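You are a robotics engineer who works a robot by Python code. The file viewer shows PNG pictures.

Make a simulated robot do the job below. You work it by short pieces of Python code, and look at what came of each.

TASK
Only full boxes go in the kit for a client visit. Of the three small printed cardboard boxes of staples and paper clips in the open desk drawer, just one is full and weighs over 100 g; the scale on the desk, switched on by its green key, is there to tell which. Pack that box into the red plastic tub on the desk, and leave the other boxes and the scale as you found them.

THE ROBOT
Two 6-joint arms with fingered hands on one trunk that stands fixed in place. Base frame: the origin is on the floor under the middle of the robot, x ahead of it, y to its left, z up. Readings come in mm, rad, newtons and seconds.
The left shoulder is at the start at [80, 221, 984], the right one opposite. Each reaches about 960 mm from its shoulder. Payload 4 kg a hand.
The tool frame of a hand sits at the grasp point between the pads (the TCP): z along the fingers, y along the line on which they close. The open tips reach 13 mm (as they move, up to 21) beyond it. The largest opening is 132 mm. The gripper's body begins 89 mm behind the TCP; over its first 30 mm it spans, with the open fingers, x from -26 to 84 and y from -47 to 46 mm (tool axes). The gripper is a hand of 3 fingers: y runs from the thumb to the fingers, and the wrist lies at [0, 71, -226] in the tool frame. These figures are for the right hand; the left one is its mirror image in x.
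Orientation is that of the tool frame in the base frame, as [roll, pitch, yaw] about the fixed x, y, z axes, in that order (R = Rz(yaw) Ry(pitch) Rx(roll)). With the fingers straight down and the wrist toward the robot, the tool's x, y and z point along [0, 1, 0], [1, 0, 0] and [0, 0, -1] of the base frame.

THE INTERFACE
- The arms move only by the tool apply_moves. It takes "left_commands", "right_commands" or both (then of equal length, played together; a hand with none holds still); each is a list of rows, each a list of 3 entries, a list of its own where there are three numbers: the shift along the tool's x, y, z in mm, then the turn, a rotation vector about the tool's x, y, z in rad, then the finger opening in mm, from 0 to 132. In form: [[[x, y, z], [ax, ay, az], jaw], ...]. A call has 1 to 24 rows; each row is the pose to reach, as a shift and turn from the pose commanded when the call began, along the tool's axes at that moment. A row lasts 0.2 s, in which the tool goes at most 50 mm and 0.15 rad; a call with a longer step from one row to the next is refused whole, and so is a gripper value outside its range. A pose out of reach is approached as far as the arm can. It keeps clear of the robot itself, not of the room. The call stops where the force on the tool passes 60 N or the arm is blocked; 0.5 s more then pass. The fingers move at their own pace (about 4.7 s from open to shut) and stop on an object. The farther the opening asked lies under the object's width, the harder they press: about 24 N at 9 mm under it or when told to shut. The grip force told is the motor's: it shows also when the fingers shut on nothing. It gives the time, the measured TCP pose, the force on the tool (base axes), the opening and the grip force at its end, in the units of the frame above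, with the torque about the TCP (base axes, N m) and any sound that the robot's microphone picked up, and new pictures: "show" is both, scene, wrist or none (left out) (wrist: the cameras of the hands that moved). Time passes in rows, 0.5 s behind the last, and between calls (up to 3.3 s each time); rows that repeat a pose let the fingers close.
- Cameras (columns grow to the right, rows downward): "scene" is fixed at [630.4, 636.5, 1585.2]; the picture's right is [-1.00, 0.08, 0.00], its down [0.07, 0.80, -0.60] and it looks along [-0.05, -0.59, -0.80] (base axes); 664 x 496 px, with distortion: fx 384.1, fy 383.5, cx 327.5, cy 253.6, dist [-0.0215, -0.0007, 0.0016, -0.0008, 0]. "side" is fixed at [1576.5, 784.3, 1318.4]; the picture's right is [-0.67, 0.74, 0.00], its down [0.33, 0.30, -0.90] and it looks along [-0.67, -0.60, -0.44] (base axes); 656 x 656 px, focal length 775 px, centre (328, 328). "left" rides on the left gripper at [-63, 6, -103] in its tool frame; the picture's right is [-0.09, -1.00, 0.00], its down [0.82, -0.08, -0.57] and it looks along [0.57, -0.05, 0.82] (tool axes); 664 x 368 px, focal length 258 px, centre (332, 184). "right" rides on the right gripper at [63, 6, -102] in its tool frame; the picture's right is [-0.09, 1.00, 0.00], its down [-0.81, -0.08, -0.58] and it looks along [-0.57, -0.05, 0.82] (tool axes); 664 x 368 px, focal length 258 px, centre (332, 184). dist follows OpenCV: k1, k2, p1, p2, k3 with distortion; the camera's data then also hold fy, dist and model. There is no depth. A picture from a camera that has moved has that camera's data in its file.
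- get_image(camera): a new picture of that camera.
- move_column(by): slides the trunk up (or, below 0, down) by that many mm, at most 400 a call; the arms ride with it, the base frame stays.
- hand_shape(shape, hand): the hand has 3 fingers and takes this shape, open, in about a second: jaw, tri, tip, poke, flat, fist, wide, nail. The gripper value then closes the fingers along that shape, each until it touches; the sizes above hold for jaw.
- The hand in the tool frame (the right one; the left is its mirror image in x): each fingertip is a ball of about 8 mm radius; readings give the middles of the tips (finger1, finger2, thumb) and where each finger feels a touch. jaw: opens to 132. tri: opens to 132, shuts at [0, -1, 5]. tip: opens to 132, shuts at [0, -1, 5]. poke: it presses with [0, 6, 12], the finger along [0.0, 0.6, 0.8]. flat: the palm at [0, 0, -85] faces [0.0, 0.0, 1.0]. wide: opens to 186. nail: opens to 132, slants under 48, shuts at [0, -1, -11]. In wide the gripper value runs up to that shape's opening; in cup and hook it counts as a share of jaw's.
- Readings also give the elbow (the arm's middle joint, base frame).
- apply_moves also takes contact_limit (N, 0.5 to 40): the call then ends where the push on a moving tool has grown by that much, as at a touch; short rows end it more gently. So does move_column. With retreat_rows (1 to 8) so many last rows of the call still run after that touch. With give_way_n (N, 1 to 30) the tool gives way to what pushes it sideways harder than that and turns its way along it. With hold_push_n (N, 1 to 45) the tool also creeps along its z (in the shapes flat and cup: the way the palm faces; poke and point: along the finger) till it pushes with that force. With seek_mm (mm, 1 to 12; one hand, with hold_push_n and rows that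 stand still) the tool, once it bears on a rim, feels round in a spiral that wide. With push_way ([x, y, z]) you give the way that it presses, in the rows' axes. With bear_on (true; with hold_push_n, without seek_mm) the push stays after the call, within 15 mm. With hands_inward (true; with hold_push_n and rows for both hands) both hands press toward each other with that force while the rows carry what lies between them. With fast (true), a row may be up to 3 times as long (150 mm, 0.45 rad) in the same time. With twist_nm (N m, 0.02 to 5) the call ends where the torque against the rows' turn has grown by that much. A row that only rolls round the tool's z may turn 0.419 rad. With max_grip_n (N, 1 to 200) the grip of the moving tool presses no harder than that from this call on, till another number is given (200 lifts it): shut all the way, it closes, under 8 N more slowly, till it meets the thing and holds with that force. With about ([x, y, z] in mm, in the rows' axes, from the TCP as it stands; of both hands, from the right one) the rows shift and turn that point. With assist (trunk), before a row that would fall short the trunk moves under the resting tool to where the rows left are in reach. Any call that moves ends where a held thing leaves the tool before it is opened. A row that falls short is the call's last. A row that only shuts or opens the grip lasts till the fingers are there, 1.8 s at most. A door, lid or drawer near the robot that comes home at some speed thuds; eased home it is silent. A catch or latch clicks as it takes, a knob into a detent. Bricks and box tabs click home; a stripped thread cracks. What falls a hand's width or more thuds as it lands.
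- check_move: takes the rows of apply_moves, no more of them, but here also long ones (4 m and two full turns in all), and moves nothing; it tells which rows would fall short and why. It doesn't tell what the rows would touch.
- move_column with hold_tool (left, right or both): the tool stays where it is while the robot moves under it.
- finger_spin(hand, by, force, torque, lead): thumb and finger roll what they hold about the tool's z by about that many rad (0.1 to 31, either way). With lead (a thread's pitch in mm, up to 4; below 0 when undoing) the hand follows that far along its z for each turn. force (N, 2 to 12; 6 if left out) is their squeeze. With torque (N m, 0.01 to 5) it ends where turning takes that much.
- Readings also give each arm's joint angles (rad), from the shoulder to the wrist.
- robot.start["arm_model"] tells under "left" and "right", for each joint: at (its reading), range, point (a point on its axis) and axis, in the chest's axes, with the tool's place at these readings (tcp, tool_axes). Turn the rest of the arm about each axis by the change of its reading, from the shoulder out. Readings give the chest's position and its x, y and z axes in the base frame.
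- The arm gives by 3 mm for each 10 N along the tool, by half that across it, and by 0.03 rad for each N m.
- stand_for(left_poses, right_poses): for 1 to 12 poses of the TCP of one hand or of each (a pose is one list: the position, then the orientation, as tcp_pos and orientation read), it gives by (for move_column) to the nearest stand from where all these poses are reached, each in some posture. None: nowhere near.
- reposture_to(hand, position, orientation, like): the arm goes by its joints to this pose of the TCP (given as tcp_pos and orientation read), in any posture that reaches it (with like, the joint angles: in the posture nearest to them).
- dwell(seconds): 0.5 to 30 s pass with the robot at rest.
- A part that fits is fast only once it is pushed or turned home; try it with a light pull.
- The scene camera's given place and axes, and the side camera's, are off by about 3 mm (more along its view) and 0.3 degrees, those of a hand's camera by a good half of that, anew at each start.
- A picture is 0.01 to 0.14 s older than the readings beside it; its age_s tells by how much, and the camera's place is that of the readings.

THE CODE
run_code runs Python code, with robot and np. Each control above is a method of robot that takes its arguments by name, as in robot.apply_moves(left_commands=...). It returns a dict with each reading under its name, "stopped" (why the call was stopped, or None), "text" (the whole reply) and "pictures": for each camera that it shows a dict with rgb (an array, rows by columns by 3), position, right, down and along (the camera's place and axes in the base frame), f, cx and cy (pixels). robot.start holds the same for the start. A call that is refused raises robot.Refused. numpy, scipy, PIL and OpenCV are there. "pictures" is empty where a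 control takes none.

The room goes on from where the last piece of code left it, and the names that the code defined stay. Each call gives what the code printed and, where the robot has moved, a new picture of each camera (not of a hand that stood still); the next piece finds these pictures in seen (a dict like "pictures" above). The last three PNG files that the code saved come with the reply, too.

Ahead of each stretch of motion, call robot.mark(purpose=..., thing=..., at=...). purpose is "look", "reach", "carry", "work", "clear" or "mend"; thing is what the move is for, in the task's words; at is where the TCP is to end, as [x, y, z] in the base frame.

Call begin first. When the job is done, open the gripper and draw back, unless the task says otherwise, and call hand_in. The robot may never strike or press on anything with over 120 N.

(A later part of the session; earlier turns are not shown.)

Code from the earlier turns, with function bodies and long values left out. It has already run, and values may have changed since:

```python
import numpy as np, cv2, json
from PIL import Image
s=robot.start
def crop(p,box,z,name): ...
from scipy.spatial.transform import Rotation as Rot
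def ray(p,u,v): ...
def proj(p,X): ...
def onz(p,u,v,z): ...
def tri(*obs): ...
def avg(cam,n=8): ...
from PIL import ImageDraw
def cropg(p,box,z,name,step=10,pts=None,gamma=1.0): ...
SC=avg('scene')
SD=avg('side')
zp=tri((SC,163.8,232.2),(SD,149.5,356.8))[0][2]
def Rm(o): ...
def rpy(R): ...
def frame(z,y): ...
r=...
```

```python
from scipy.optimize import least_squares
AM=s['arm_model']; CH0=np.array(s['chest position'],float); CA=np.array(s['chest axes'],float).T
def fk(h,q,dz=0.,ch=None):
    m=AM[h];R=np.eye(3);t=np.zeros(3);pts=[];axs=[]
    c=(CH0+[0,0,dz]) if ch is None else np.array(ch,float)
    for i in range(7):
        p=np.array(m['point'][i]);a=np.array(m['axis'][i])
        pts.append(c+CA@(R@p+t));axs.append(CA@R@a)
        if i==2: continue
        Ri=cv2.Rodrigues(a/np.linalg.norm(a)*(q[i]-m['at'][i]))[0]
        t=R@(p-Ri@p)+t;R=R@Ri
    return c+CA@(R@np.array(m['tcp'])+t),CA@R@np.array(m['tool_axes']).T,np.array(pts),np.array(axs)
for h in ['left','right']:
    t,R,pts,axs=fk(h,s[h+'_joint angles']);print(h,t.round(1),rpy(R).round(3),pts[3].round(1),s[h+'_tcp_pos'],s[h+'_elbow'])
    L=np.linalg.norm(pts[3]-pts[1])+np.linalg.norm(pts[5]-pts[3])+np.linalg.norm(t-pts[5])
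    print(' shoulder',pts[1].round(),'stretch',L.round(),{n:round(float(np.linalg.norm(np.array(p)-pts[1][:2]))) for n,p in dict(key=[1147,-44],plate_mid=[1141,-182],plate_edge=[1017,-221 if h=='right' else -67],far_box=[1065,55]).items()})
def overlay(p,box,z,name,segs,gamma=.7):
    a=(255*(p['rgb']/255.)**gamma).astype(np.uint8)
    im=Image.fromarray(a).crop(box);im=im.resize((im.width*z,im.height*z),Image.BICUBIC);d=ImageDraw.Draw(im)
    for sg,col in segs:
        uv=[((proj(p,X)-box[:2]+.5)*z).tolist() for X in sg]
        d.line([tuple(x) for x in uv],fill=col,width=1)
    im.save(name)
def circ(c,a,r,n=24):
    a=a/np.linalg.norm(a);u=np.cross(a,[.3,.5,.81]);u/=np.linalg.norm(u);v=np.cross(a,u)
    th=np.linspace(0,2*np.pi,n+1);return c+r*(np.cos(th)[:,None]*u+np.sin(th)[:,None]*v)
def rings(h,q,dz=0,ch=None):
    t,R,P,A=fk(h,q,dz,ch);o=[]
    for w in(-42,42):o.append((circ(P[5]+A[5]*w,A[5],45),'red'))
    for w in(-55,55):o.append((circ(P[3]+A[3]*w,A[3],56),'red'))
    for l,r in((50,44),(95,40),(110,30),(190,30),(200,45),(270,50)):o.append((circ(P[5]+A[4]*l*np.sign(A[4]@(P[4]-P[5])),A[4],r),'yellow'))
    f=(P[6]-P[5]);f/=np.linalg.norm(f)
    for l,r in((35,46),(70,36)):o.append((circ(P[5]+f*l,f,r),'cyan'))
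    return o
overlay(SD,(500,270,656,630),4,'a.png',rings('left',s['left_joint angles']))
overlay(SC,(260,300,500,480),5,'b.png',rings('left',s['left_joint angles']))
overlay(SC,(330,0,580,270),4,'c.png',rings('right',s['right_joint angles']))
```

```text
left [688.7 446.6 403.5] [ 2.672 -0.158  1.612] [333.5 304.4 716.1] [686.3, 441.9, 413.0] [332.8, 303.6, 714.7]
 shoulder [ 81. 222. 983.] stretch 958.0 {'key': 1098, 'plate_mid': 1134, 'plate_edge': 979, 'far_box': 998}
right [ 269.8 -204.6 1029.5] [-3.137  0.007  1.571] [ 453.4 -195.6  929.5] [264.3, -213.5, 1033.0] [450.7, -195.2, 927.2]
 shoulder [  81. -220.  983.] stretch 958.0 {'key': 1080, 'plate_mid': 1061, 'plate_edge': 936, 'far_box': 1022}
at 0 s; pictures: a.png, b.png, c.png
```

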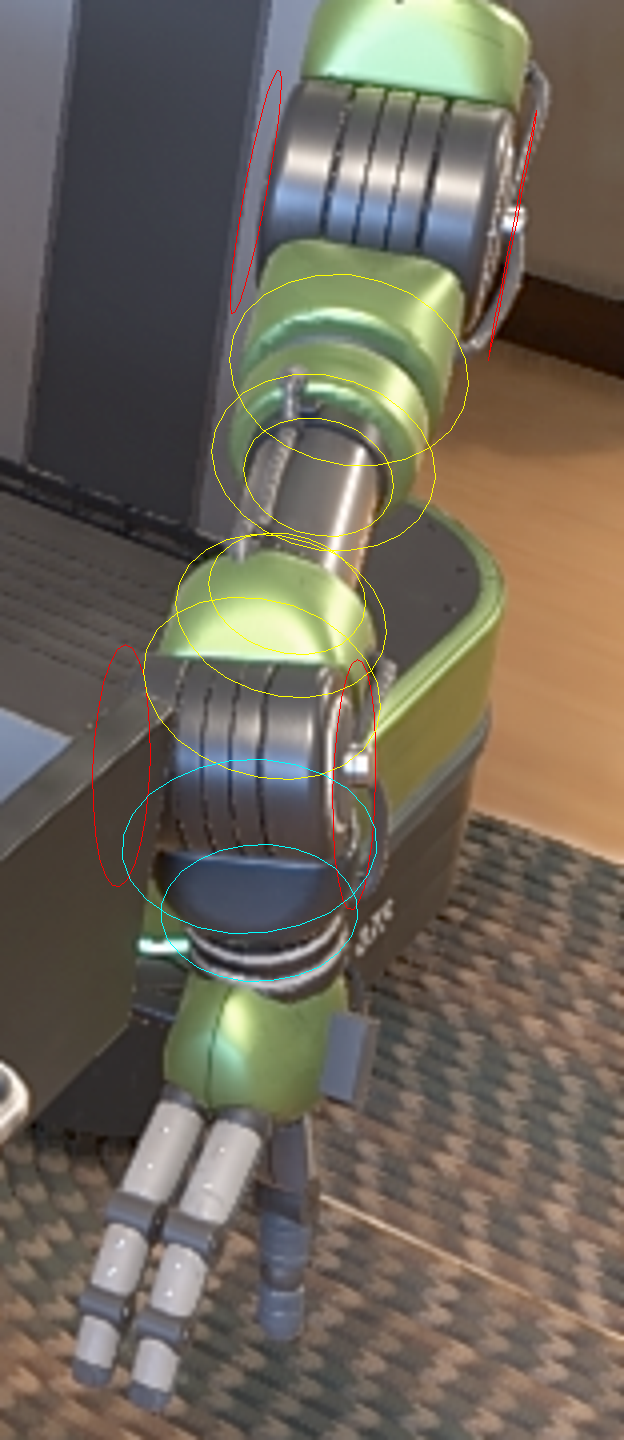

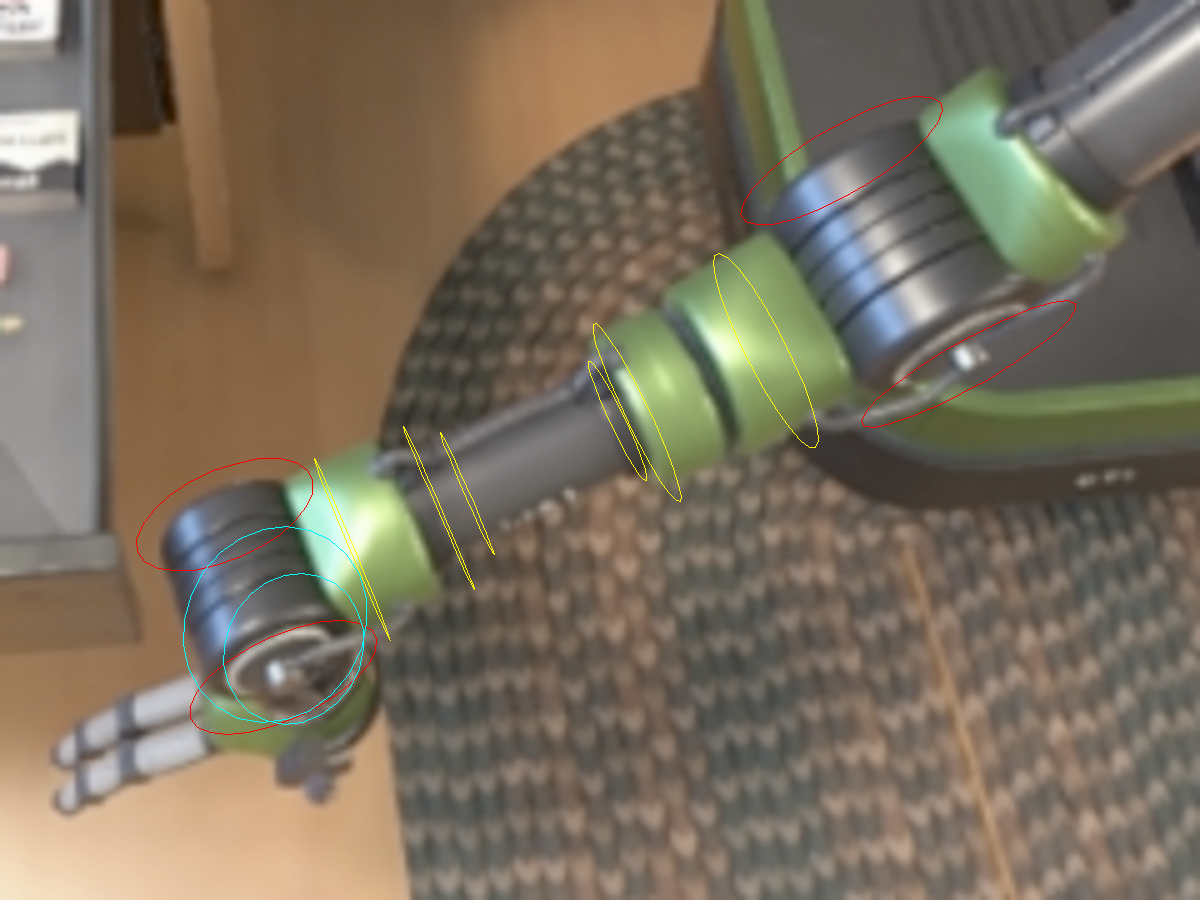

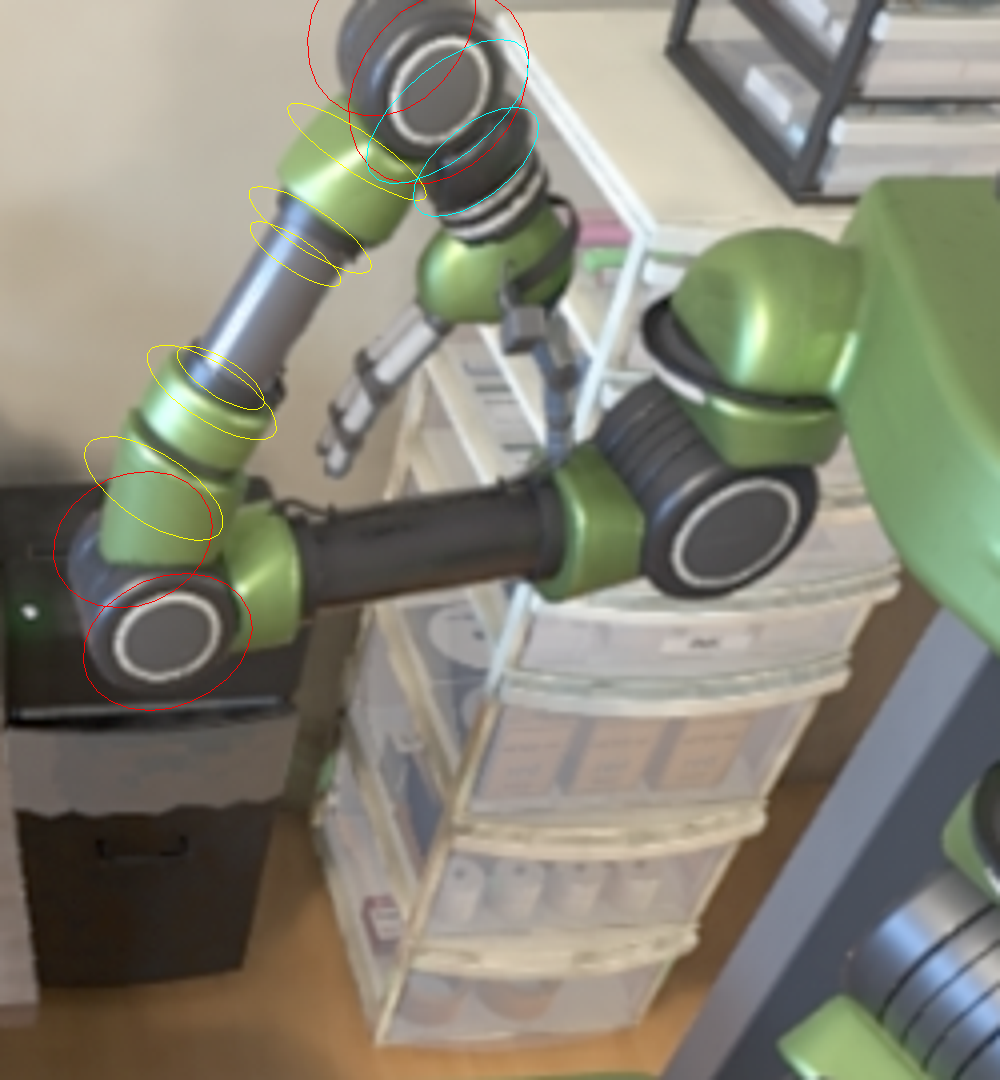

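```python
def line2(a1,a2,b1,b2):
    o,d1=ray(SC,*a1);_,d2=ray(SC,*a2);n=np.cross(d1,d2)
    out=[]
    for b in(b1,b2):
        o2,d=ray(SD,*b);out.append((o2+d*((o-o2)@n)/(d@n)).round(1))
    return out
print('wall top',line2((278,261),(279.5,406),(300,359),(517,454.5)))
print('desk front',line2((160,261),(339,250),(177,396),(385,301.5)))
print('box bottoms');
for X,uv in [((854.8,78.7),(302.5,467.8)),((807.7,175.9),(368.7,480)),((852.9,36.2),(284.4,457.3))]:
    o,d=ray(SD,*uv);k=((np.array(X)-o[:2])@d[:2])/(d[:2]@d[:2]);print((o+k*d).round(1))
print('wall foot',onz(SD,472,492.5,572).round(1),onz(SD,400,458,572).round(1))
print('stand top',tri((SC,297,155.5),(SD,229,230)),tri((SC,311,155),(SD,248,224.5)),'base',tri((SC,295,195.5),(SD,258,284.5)),tri((SC,318,195),(SD,283.5,275.5)))
print('cube',tri((SC,231,135),(SD,100,240)),tri((SC,257.5,128),(SD,130,225.5)))
print('tower',tri((SC,455,4),(SD,260,60)),tri((SC,425,260),(SD,362,440)))
print('pencils',[onz(SC,*a,576).round() for a in[(200,372.5),(264.5,363.5),(140.5,365.5),(205.5,356.3)]])
print('highlighter',[onz(SC,*a,584).round() for a in[(215.5,293),(254.5,289.8),(254,284)]])
print('eraser',[onz(SC,*a,581).round() for a in[(241,348.3),(261,348)]])
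cropg(SC,(265,250,300,420),7,'a.png',gamma=.7)
cropg(SC,(180,70,360,270),6,'b.png',gamma=.7)
```

```text
wall top [array([719.8, -55.4, 667.8]), array([719.6, 373.6, 669. ])]
desk front [array([1032.4,   11.1,  759.7]), array([5.531e+02, 1.000e-01, 7.397e+02])]
box bottoms
[855.1  78.4 574.1]
[807.8 175.8 573.1]
[853.3  35.8 572.9]
wall foot [725.1 311.4 572. ] [727.7 175.9 572. ]
stand top (array([ 644.8, -311.8,  825.2]), [2.9, 2.9]) (array([ 601.7, -305.6,  827.9]), [1.8, 1.8]) base (array([ 658.9, -221.6,  742.4]), [1.4, 1.4]) (array([ 588. , -223.4,  738. ]), [2.4, 2.4])
cube (array([ 853.2, -429.8,  830.1]), [5.1, 5.1]) (array([ 768.7, -457.3,  831.1]), [4.4, 4.4])
tower (array([  49.6, -842.1, 1038. ]), [3.2, 3.2]) (array([  19.8, -485.2,  -52.2]), [6.0, 6.0])
pencils [array([939., 254., 576.]), array([768., 243., 576.]), array([1102.,  221.,  576.]), array([929., 210., 576.])]
highlighter [array([917.,  14., 584.]), array([800.,  12., 584.]), array([802.,  -9., 584.])]
eraser [array([832., 196., 581.]), array([777., 200., 581.])]
at 0 s; pictures: a.png, b.png
```

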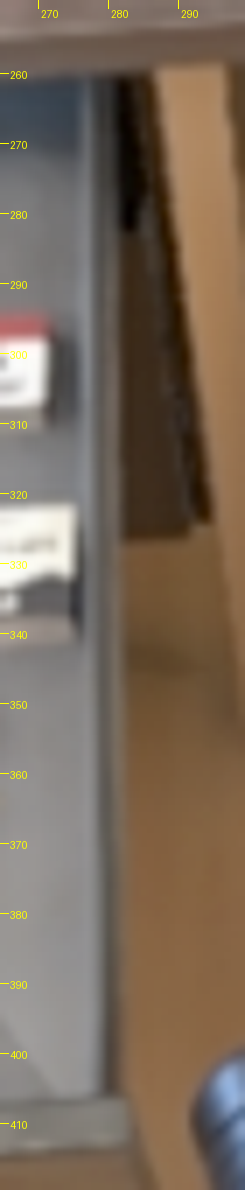

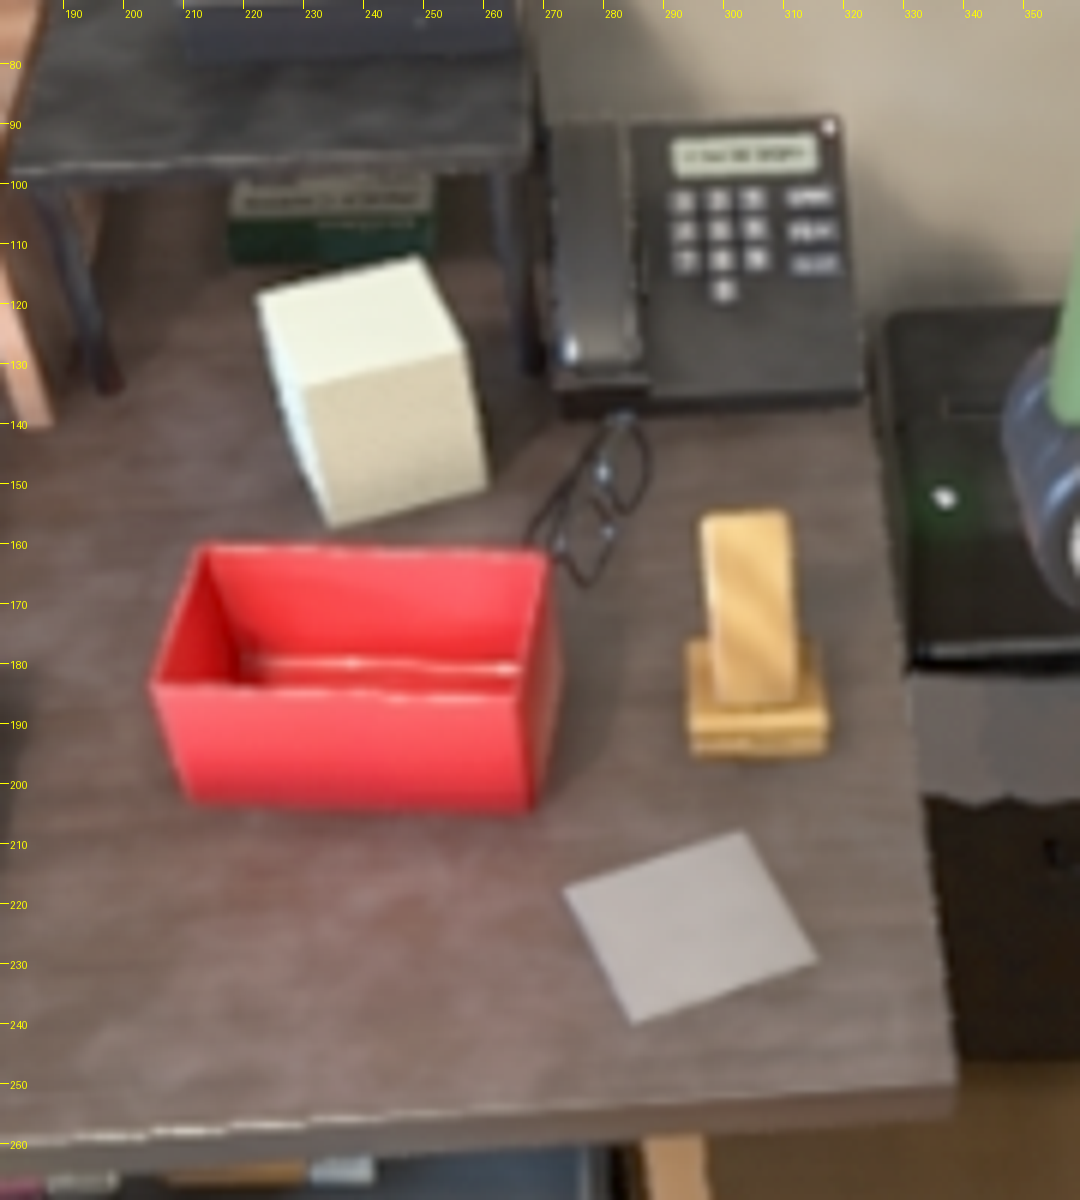

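```python
IDX=[0,1,3,4,5,6]
def ik(h,pos,R,q0,dz=0.):
    rg=np.array(AM[h]['range'])[IDX]
    def f(x):
        q=np.zeros(7);q[IDX]=x;t,Rr,_,_=fk(h,q,dz)
        return np.r_[(t-pos),200*Rot.from_matrix(Rr@R.T).as_rotvec()]
    r=least_squares(f,np.clip(np.array(q0)[IDX],rg[:,0]+1e-3,rg[:,1]-1e-3),bounds=(rg[:,0],rg[:,1]),max_nfev=60)
    q=np.zeros(7);q[IDX]=r.x;return q,np.linalg.norm(r.fun)
def boxd(P,lo,hi):
    d=np.maximum(np.array(lo)-P,P-np.array(hi))
    return np.linalg.norm(np.maximum(d,0),axis=1)+np.minimum(d.max(1),0)
OBS=dict(desk=([542,-800,707],[2000,0,740]),wall=([717,-100,560],[726,385,670]),front=([709,376,550],[1127,405,697]),
 stand=([585,-325,738],[662,-218,832]),cube=([760,-560,738],[885,-420,835]),scale=([1015,-300,738],[1268,5,790]))
def armpts(h,q,dz):
    t,R,P,A=fk(h,q,dz);o={}
    o['wrist']=np.vstack([circ(P[5]+A[5]*w,A[5],r) for w,r in((-35,39),(0,39),(35,39),(-46,6),(46,6))])
    o['elbow']=np.vstack([circ(P[3]+A[3]*w,A[3],52) for w in(-47,0,47)])
    u=A[4]*np.sign(A[4]@(P[4]-P[5]))
    o['fore']=np.vstack([circ(P[5]+u*l,u,r) for l,r in((35,42),(60,42),(85,40),(110,30),(140,30),(170,30),(195,42),(230,44),(260,50),(290,52))])
    f=(P[6]-P[5]);f/=np.linalg.norm(f)
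    o['flange']=np.vstack([circ(P[5]+f*l,f,r) for l,r in((35,42),(55,40),(75,34))])
    g=np.array([[x,y,z] for x in(-28,0,28) for y in(-47,0,47) for z in(-138,-112,-87)],float)
    o['body']=t+g@R.T
    g=np.array([[x,y,z] for x in(-23,23) for y,z in((60,-46),(-60,-46),(55,-60),(-55,-60),(50,-75),(-50,-75),(44,-20),(-44,-20))],float)
    o['fing']=t+g@R.T
    sg=1 if h=='right' else -1
    o['cam']=t+np.array([[sg*x,y,z] for x in(45,84) for y in(-18,30) for z in(-125,-89)],float)@R.T
    return o
def clear(h,q,dz,n=3):
    o=armpts(h,q,dz)
    return sorted([(round(float(boxd(P,*b).min())),a,k) for a,P in o.items() for k,b in OBS.items()])[:n]
def Rg(yaw,a,b):
    # right hand: tool y toward -y of the box; a tilts the fingers ahead, b toward -y
    return Rot.from_euler('z',yaw,degrees=True).as_matrix()@Rot.from_euler('y',-a,degrees=True).as_matrix()@Rot.from_euler('x',-b,degrees=True).as_matrix()@frame([0,0,-1],[0,-1,0])
qseed=[-0.3,1.1,0,0.7,2.4,1.2,1.0]
for sd in ([-0.3,1.1,0,0.7,2.4,1.2,1.0],[-0.3,1.1,0,0.7,-2.4,1.2,1.0],[-0.3,1.1,0,0.7,-2.4,1.2,-1.0],[-0.3,1.1,0,0.7,0.5,-1.2,-1.0],[-0.3,1.1,0,0.7,-0.5,-1.2,1.0]):
    q,e=ik('right',np.array([799,59,591.]),Rg(-1.6,20,4),sd,0);print(q.round(2),round(e,2))
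    if e<.5 and q[5]>0:qseed=q
for dz in(-50,0,30):
  for a in(14,18,22,26):
    for b in(0,5):
        q,e=ik('right',np.array([799,59,591.]),Rg(-1.6,a,b),qseed,dz);_,_,P,_=fk('right',q,dz)
        print(dz,a,b,q.round(2),round(e,1),'ext',np.linalg.norm(P[5]-P[1]).round(),clear('right',q,dz))
for dz in(0,30,60):
  for a in(10,18,26,36):
        q,e=ik('right',np.array([820,-256,770.]),Rg(-6,a,0),qseed,dz);_,_,P,_=fk('right',q,dz)
        print('tub',dz,a,q.round(2),round(e,1),'ext',np.linalg.norm(P[5]-P[1]).round(),clear('right',q,dz))
```

```text
[-0.53  1.25  0.    0.03  2.86  0.64 -0.79] 107.02
[-0.34  0.98  0.    0.7  -2.64  1.18 -1.39] 0.0
[-0.34  0.98  0.    0.7  -2.64  1.18 -1.39] 0.0
[-0.34  0.98  0.    0.71  0.51 -1.18  1.75] 0.0
[-0.34  0.98  0.    0.71  0.51 -1.18  1.75] 0.0
-50 14 0 [-0.31  1.09  0.    0.64 -2.54  1.3  -1.36] 0.0 ext 705.0 [(-2, 'fore', 'desk'), (3, 'flange', 'desk'), (12, 'body', 'desk')]
-50 14 5 [-0.33  1.13  0.    0.57 -2.63  1.29 -1.33] 0.0 ext 709.0 [(7, 'fore', 'desk'), (12, 'flange', 'desk'), (22, 'body', 'desk')]
-50 18 0 [-0.31  1.01  0.    0.79 -2.56  1.3  -1.36] 0.0 ext 691.0 [(-15, 'fore', 'desk'), (-1, 'flange', 'desk'), (12, 'body', 'desk')]
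-50 18 5 [-0.34  1.04  0.    0.74 -2.66  1.3  -1.32] 0.0 ext 696.0 [(-11, 'fore', 'desk'), (10, 'flange', 'desk'), (17, 'body', 'wall')]
-50 22 0 [-0.32  0.94  0.    0.9  -2.59  1.29 -1.37] 0.0 ext 679.0 [(-15, 'fore', 'desk'), (-4, 'flange', 'desk'), (9, 'wrist', 'desk')]
-50 22 5 [-0.35  0.97  0.    0.86 -2.69  1.28 -1.32] 0.0 ext 683.0 [(-10, 'fore', 'desk'), (9, 'flange', 'desk'), (12, 'body', 'wall')]
-50 26 0 [-0.33  0.89  0.    0.99 -2.61  1.26 -1.38] 0.0 ext 667.0 [(-16, 'fore', 'desk'), (-5, 'flange', 'desk'), (3, 'wrist', 'desk')]
-50 26 5 [-0.36  0.91  0.    0.96 -2.71  1.26 -1.33] 0.0 ext 671.0 [(-15, 'fore', 'desk'), (6, 'body', 'wall'), (6, 'flange', 'desk')]
0 14 0 [-0.31  1.1   0.    0.47 -2.51  1.17 -1.46] 0.0 ext 715.0 [(3, 'flange', 'desk'), (12, 'body', 'desk'), (18, 'wrist', 'desk')]
0 14 5 [-0.33  1.17  0.    0.35 -2.6   1.12 -1.43] 0.0 ext 719.0 [(12, 'flange', 'desk'), (22, 'body', 'desk'), (23, 'body', 'wall')]
0 18 0 [-0.31  1.    0.    0.67 -2.54  1.19 -1.43] 0.0 ext 702.0 [(-1, 'flange', 'desk'), (6, 'fore', 'desk'), (12, 'body', 'desk')]
0 18 5 [-0.34  1.03  0.    0.62 -2.64  1.18 -1.38] 0.0 ext 706.0 [(10, 'flange', 'desk'), (14, 'fore', 'desk'), (17, 'body', 'wall')]
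0 22 0 [-0.32  0.92  0.    0.8  -2.56  1.18 -1.44] 0.0 ext 690.0 [(-4, 'flange', 'desk'), (1, 'fore', 'desk'), (9, 'wrist', 'desk')]
0 22 5 [-0.35  0.95  0.    0.76 -2.67  1.17 -1.38] 0.0 ext 694.0 [(1, 'fore', 'desk'), (9, 'flange', 'desk'), (12, 'body', 'wall')]
0 26 0 [-0.33  0.86  0.    0.9  -2.58  1.16 -1.45] 0.0 ext 679.0 [(-5, 'flange', 'desk'), (-5, 'fore', 'desk'), (2, 'wrist', 'desk')]
0 26 5 [-0.36  0.88  0.    0.87 -2.69  1.15 -1.39] 0.0 ext 683.0 [(-1, 'fore', 'desk'), (6, 'body', 'wall'), (6, 'flange', 'desk')]
30 14 0 [-0.31  1.18  0.    0.21 -2.45  1.03 -1.58] 1.4 ext 721.0 [(3, 'flange', 'desk'), (12, 'body', 'desk'), (18, 'wrist', 'desk')]
30 14 5 [-0.34  1.19  0.    0.21 -2.56  1.01 -1.5 ] 4.3 ext 721.0 [(11, 'flange', 'desk'), (19, 'body', 'wall'), (21, 'body', 'desk')]
30 18 0 [-0.31  1.01  0.    0.55 -2.51  1.11 -1.5 ] 0.0 ext 711.0 [(-1, 'flange', 'desk'), (12, 'body', 'desk'), (14, 'wrist', 'desk')]
30 18 5 [-0.34  1.05  0.    0.48 -2.62  1.08 -1.44] 0.0 ext 714.0 [(10, 'flange', 'desk'), (17, 'body', 'wall'), (19, 'wrist', 'desk')]
30 22 0 [-0.32  0.92  0.    0.71 -2.54  1.11 -1.49] 0.0 ext 699.0 [(-4, 'flange', 'desk'), (8, 'wrist', 'desk'), (12, 'fore', 'desk')]
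30 22 5 [-0.35  0.95  0.    0.67 -2.65  1.09 -1.43] 0.0 ext 702.0 [(9, 'flange', 'desk'), (12, 'body', 'wall'), (14, 'wrist', 'desk')]
30 26 0 [-0.33  0.86  0.    0.82 -2.56  1.09 -1.5 ] 0.0 ext 688.0 [(-5, 'flange', 'desk'), (2, 'wrist', 'desk'), (5, 'fore', 'desk')]
30 26 5 [-0.36  0.88  0.    0.79 -2.68  1.07 -1.43] 0.0 ext 691.0 [(6, 'body', 'wall'), (6, 'flange', 'desk'), (8, 'wrist', 'desk')]
tub 0 10 [ 0.15  1.25  0.    0.69 -2.42  1.75 -1.47] 0.0 ext 700.0 [(36, 'fore', 'stand'), (46, 'fing', 'desk'), (99, 'elbow', 'stand')]
tub 0 18 [ 0.15  1.11  0.    0.97 -2.42  1.75 -1.47] 0.0 ext 670.0 [(18, 'fore', 'stand'), (42, 'fing', 'desk'), (62, 'fore', 'desk')]
tub 0 26 [ 0.15  1.    0.    1.17 -2.42  1.7  -1.51] 0.0 ext 641.0 [(6, 'fore', 'stand'), (38, 'fing', 'desk'), (45, 'fore', 'desk')]
tub 0 36 [ 0.15  0.88  0.    1.35 -2.41  1.62 -1.58] 0.0 ext 608.0 [(11, 'fore', 'stand'), (33, 'fing', 'desk'), (37, 'fore', 'desk')]
tub 30 10 [ 0.15  1.21  0.    0.69 -2.43  1.72 -1.5 ] 0.0 ext 700.0 [(46, 'fing', 'desk'), (46, 'fore', 'stand'), (103, 'fing', 'cube')]
tub 30 18 [ 0.15  1.07  0.    0.97 -2.42  1.71 -1.5 ] 0.0 ext 670.0 [(27, 'fore', 'stand'), (42, 'fing', 'desk'), (75, 'fore', 'desk')]
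tub 30 26 [ 0.15  0.96  0.    1.16 -2.42  1.67 -1.54] 0.0 ext 642.0 [(14, 'fore', 'stand'), (38, 'fing', 'desk'), (59, 'fore', 'desk')]
tub 30 36 [ 0.15  0.83  0.    1.34 -2.42  1.58 -1.62] 0.0 ext 610.0 [(17, 'fore', 'stand'), (33, 'fing', 'desk'), (51, 'fore', 'desk')]
tub 60 10 [ 0.15  1.18  0.    0.67 -2.43  1.68 -1.53] 0.0 ext 702.0 [(46, 'fing', 'desk'), (58, 'fore', 'stand'), (103, 'fing', 'cube')]
tub 60 18 [ 0.15  1.03  0.    0.95 -2.43  1.67 -1.54] 0.0 ext 672.0 [(36, 'fore', 'stand'), (42, 'fing', 'desk'), (91, 'fore', 'desk')]
tub 60 26 [ 0.15  0.92  0.    1.14 -2.42  1.62 -1.58] 0.0 ext 644.0 [(24, 'fore', 'stand'), (38, 'fing', 'desk'), (73, 'fore', 'desk')]
tub 60 36 [ 0.15  0.8   0.    1.32 -2.42  1.53 -1.66] 0.0 ext 614.0 [(24, 'fore', 'stand'), (33, 'fing', 'desk'), (60, 'body', 'stand')]
at 0 s; pictures: none, as the robot has not moved
```

```python
print([onz(SC,*a,739).round(1) for a in[(180,259.7),(230,257.3),(290,253.3),(338.5,249.8)]],[onz(SD,*a,739).round(1) for a in[(180,398),(300,344),(385,301.5)]])
for dz in(-60,-30,0):
  for a in(12,16):
    for b in(0,-5):
        q,e=ik('right',np.array([780,153,591.]),Rg(-1.6,a,b),qseed,dz);_,_,P,_=fk('right',q,dz)
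        print('clips',dz,a,b,round(e,1),'ext',np.linalg.norm(P[5]-P[1]).round(),clear('right',q,dz))
q0=np.array(s['right_joint angles']);RG=Rg(-1.6,18,5)
PRE=np.array([795,75,730.])
q1,e=ik('right',PRE,RG,qseed);print(q1.round(2),e)
N=12
def unpack(x):
    Q=np.zeros((N+1,7));Q[0]=q0;Q[-1]=q1;Q[1:-1][:,IDX]=x.reshape(N-1,6);return Q
def cost(x):
    Q=unpack(x);F=[fk('right',q)[:2] for q in Q];r=[]
    for i in range(N):
        r+=list((F[i+1][0]-F[i][0])/50)+list(cv2.Rodrigues(F[i+1][1]@F[i][1].T)[0][:,0]/.15)+list((Q[i+1]-Q[i])/.25)
    return np.array(r)
Q=np.linspace(q0,q1,N+1);rg=np.array(AM['right']['range'])[IDX]
lo=np.tile(rg[:,0]+.08,N-1);hi=np.tile(rg[:,1]-.08,N-1)
res=least_squares(cost,np.clip(Q[1:-1][:,IDX].ravel(),lo+1e-3,hi-1e-3),bounds=(lo,hi),max_nfev=25)
QP=unpack(res.x)
for q in QP:
    t,R,P,_=fk('right',q);print(q.round(2),t.round(),R[:,2].round(2),clear('right',q,0,1))
```

```text
[array([978.7,  -4.2, 739. ]), array([ 8.434e+02, -7.000e-01,  7.390e+02]), array([ 6.798e+02, -4.000e-01,  7.390e+02]), array([545.8,  -1.2, 739. ])] [array([1012.8,   -9.9,  739. ]), array([776.7,   1. , 739. ]), array([551.9,  -0.9, 739. ])]
clips -60 12 0 3.5 ext 721.0 [(4, 'body', 'wall'), (12, 'fing', 'wall'), (38, 'fore', 'desk')]
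clips -60 12 -5 0.0 ext 720.0 [(8, 'body', 'wall'), (15, 'fing', 'wall'), (23, 'fore', 'desk')]
clips -60 16 0 0.0 ext 713.0 [(2, 'body', 'wall'), (7, 'fore', 'desk'), (10, 'fing', 'wall')]
clips -60 16 -5 0.0 ext 708.0 [(-7, 'fore', 'desk'), (3, 'body', 'wall'), (11, 'fing', 'wall')]
clips -30 12 0 7.1 ext 721.0 [(1, 'body', 'wall'), (8, 'fing', 'wall'), (46, 'fore', 'desk')]
clips -30 12 -5 3.2 ext 721.0 [(5, 'body', 'wall'), (12, 'fing', 'wall'), (38, 'fore', 'desk')]
clips -30 16 0 0.0 ext 719.0 [(2, 'body', 'wall'), (10, 'fing', 'wall'), (28, 'fore', 'desk')]
clips -30 16 -5 0.0 ext 713.0 [(3, 'body', 'wall'), (10, 'fore', 'desk'), (11, 'fing', 'wall')]
clips 0 12 0 11.8 ext 721.0 [(0, 'body', 'wall'), (4, 'fing', 'wall'), (52, 'fore', 'desk')]
clips 0 12 -5 8.1 ext 721.0 [(0, 'body', 'wall'), (8, 'fing', 'wall'), (40, 'fore', 'desk')]
clips 0 16 0 3.1 ext 721.0 [(-1, 'body', 'wall'), (7, 'fing', 'wall'), (52, 'fore', 'desk')]
clips 0 16 -5 0.0 ext 720.0 [(3, 'body', 'wall'), (11, 'fing', 'wall'), (36, 'fore', 'desk')]
[-0.37  1.13  0.    0.82 -2.69  1.44 -1.22] 3.8501887218907197e-13
[-0.06  1.33  0.    2.26 -0.04  2.    0.04] [ 270. -205. 1029.] [-0.   -0.01 -1.  ] [(109, 'elbow', 'stand')]
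[-0.01  1.28  0.    2.24 -0.26  1.93 -0.05] [ 265. -168. 1032.] [-0.11  0.16 -0.98] [(104, 'elbow', 'stand')]
[ 0.01  1.2   0.    2.21 -0.48  1.93 -0.14] [ 292. -132. 1029.] [-0.16  0.31 -0.94] [(98, 'elbow', 'stand')]
[ 0.02  1.11  0.    2.16 -0.7   1.93 -0.24] [ 332.  -96. 1023.] [-0.16  0.44 -0.88] [(100, 'elbow', 'stand')]
[ 0.    1.03  0.    2.1  -0.93  1.93 -0.35] [ 382.  -62. 1010.] [-0.13  0.54 -0.83] [(84, 'fore', 'stand')]
[-0.03  0.97  0.    2.02 -1.16  1.93 -0.47] [440. -30. 990.] [-0.08  0.59 -0.8 ] [(77, 'fore', 'stand')]
[-0.08  0.93  0.    1.91 -1.39  1.93 -0.61] [501.  -2. 961.] [-0.01  0.59 -0.81] [(78, 'fore', 'stand')]
[-0.13  0.93  0.    1.78 -1.63  1.93 -0.74] [562.  21. 927.] [ 0.05  0.54 -0.84] [(69, 'fore', 'desk')]
[-0.18  0.94  0.    1.63 -1.86  1.92 -0.87] [618.  37. 889.] [ 0.11  0.44 -0.89] [(62, 'fore', 'desk')]
[-0.23  0.97  0.    1.46 -2.09  1.86 -0.99] [670.  51. 851.] [ 0.16  0.33 -0.93] [(59, 'fore', 'desk')]
[-0.27  1.02  0.    1.27 -2.3   1.76 -1.1 ] [718.  63. 811.] [ 0.21  0.2  -0.96] [(59, 'fore', 'desk')]
[-0.32  1.07  0.    1.06 -2.5   1.62 -1.17] [761.  71. 770.] [ 0.26  0.06 -0.96] [(49, 'fing', 'desk')]
[-0.37  1.13  0.    0.82 -2.69  1.44 -1.22] [795.  75. 730.] [ 0.31 -0.1  -0.95] [(34, 'fing', 'desk')]
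at 0 s; pictures: none, as the robot has not moved
```

```python
from scipy.interpolate import CubicSpline
CMD={'right':(np.array(s['right_tcp_pos'],float),Rm(s['right_orientation']))}
def mkrows(h,poses,jaws):
    p0,R0=CMD[h]
    if np.isscalar(jaws):jaws=[jaws]*len(poses)
    return [[(R0.T@(np.array(p)-p0)).tolist(),Rot.from_matrix(R0.T@R).as_rotvec().tolist(),float(j)] for (p,R),j in zip(poses,jaws)]
def ease(n,k=.25):
    t=(np.arange(n)+.5)/n;v=np.minimum(1,np.minimum(t,1-t)/k+.15);return np.cumsum(v)/v.sum()
def go(h,poses,jaws,**kw):
    r=robot.apply_moves(**{h+'_commands':mkrows(h,poses,jaws)},**kw)
    if r['stopped']: CMD[h]=(np.array(r[h+'_tcp_pos'],float),Rm(r[h+'_orientation']))
    else: CMD[h]=(np.array(poses[-1][0],float),poses[-1][1])
    show(r,h);return r
def show(r,h='right'):
    o='left_' if h=='right' else 'right_'
    print('\n'.join(l for l in r['text'].split('\n') if not l.startswith(o)))
cs=CubicSpline(np.linspace(0,1,N+1),QP)
tm,Rmod,_,_=fk('right',q0);dp=CMD['right'][0]-tm;dr=Rot.from_matrix(CMD['right'][1]@Rmod.T).as_rotvec()
path=[]
for u in ease(22):
    t,R,_,_=fk('right',cs(u));path.append((t+dp*(1-u),(Rot.from_rotvec(dr*(1-u))*Rot.from_matrix(R)).as_matrix()))
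print(max(np.linalg.norm(a[0]-b[0]) for a,b in zip(path,path[1:])),max(Rot.from_matrix(a[1]@b[1].T).magnitude() for a,b in zip(path,path[1:])))
print(robot.check_move(right_commands=mkrows('right',path+[(np.array([799,59,640.]),RG),(np.array([799,59,590.]),RG)],56))['text'])
```

```text
49.45378292838705 0.15194963236233008
every row is in reach
right fingertips at the last pose, as now bent (base frame): [[807.0, -15.0, 593.0], [784.0, -15.0, 586.0], [804.0, 133.0, 578.0]]
at 0 s; pictures: scene, side
```

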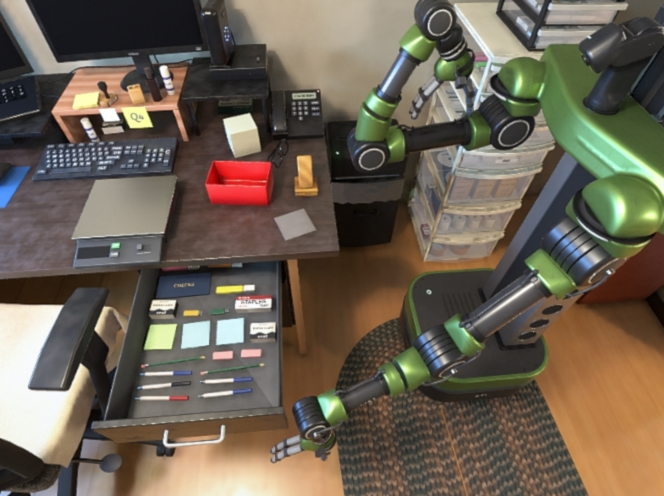

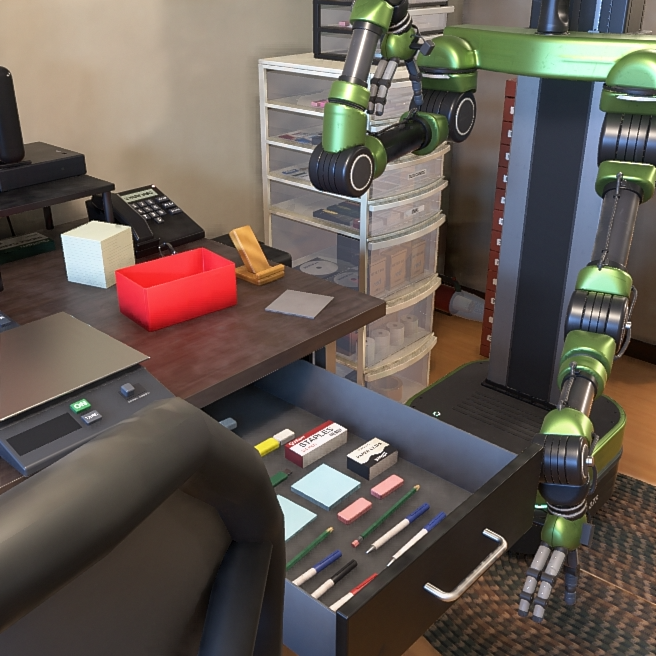

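```python
path=[]
for u in ease(24):
    t,R,_,_=fk('right',cs(u));path.append((t+dp*(1-u),(Rot.from_rotvec(dr*(1-u))*Rot.from_matrix(R)).as_matrix()))
path[-1]=(PRE,RG)
robot.mark(purpose='reach',thing='box of staples',at=[799,59,590])
r=go('right',path,56)
```

```text
time_s: 6.2
right_tcp_pos: [795.7, 78.0, 728.8]
right_orientation: [3.053, -0.315, -0.026]
right_force: [0.2, 0.3, 0.5]
right_moment: [0.0, -0.01, 0.02]
right_opening: 56.6
right_grasp_force: 0.0
right_shape: jaw
right_fingertips: [[11.9, 36.1, 4.7], [-12.3, 35.9, 4.8], [-0.7, -37.5, 3.5]]
right_joint angles: [-0.377, 1.157, 0.0, 0.738, -2.698, 1.391, -1.232]
right_elbow: [411.9, -87.6, 868.5]
right joints allow a turn about the tool's z of: [0.349, -0.349]
trunk travel left (down, up): [-236.0, 604.0]
chest position: [-3.3, -6.1, 987.1]
chest axes: [[1.0, 0.0, 0.0044], [0.0, 1.0, 0.007], [-0.0044, -0.007, 1.0]]
at 6 s; pictures: scene, right, side
```

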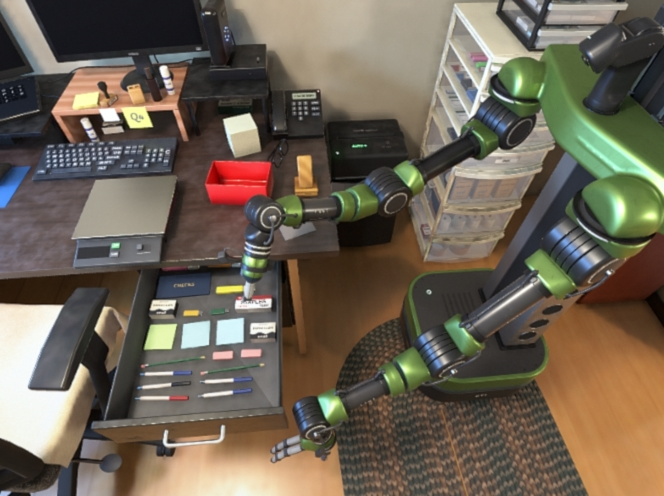

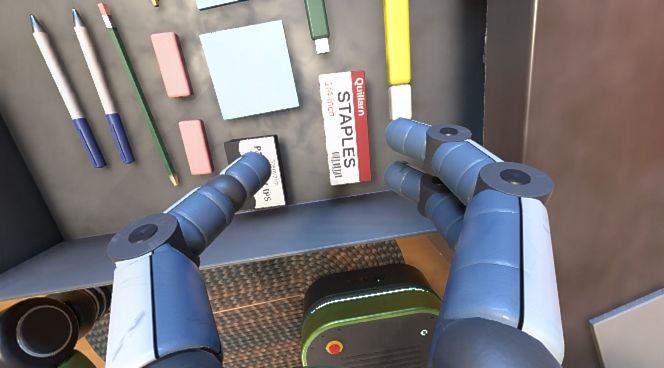

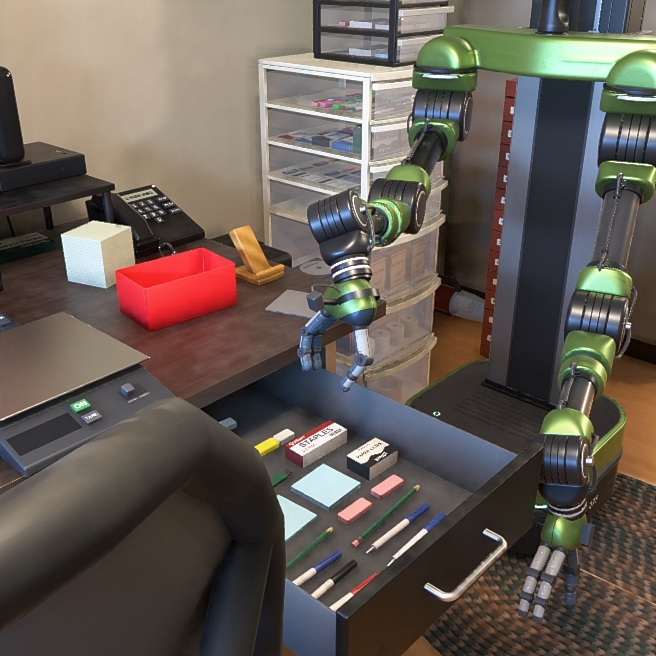

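```python
H1=avg('right',4);SD1=avg('side',4);SC1=avg('scene',4)
print(rpy(RG))
cropg(H1,(300,55,430,200),7,'a.png')
t1=np.array(r['right_tcp_pos']);R1=Rm(r['right_orientation'])
tips=[t1+R1@np.array(f) for f in r['right_fingertips']]
overlay(SD1,(280,165,440,410),6,'b.png',rings('right',r['right_joint angles'])+[(circ(x,SD1['along'],8),'magenta') for x in tips])
overlay(SC1,(220,160,420,320),6,'c.png',rings('right',r['right_joint angles'])+[(circ(x,SC1['along'],8),'magenta') for x in tips])
print([proj(H1,x).round(1) for x in tips])
print('desk edge',[onz(H1,*a,739).round(1) for a in[(541,3),(531,160)]])
for uv,x in[((515,177),22),((449,131),21),((143,233),10.5)]:
    o,d=ray(H1,*uv);o=R1.T@(o-t1);d=R1.T@d;print('joint',(o+d*(x-o[0])/d[0]).round(1))
z0=robot.dwell(seconds=3);show(z0)
```

```text
[ 3.05432619 -0.31415927 -0.02792527]
[array([408.4, 130.9]), array([404.2, 176.1]), array([253.2, 169.6])]
desk edge [array([847.1,  -8.3, 739. ]), array([786.9,  -9.6, 739. ])]
joint [ 22.   48.5 -49.3]
joint [ 21.   44.1 -18. ]
joint [ 10.5 -55.2 -47.7]
time_s: 9.2
right_tcp_pos: [795.7, 78.0, 728.6]
right_orientation: [3.053, -0.315, -0.026]
right_force: [0.4, -0.7, -0.1]
right_mean force: [-0.06, 0.01, -0.03]
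right_moment: [0.03, 0.02, 0.01]
right_opening: 56.6
right_grasp_force: 0.1
right_shape: jaw
right_fingertips: [[11.9, 36.1, 4.7], [-12.3, 35.9, 4.8], [-0.7, -37.5, 3.5]]
right_joint angles: [-0.377, 1.157, 0.0, 0.738, -2.698, 1.391, -1.232]
right_elbow: [411.9, -87.6, 868.5]
trunk travel left (down, up): [-236.0, 604.0]
chest position: [-3.3, -6.1, 987.1]
chest axes: [[1.0, 0.0, 0.0044], [0.0, 1.0, 0.007], [-0.0044, -0.007, 1.0]]
at 9 s; pictures: scene, side, a.png, b.png, c.png
```

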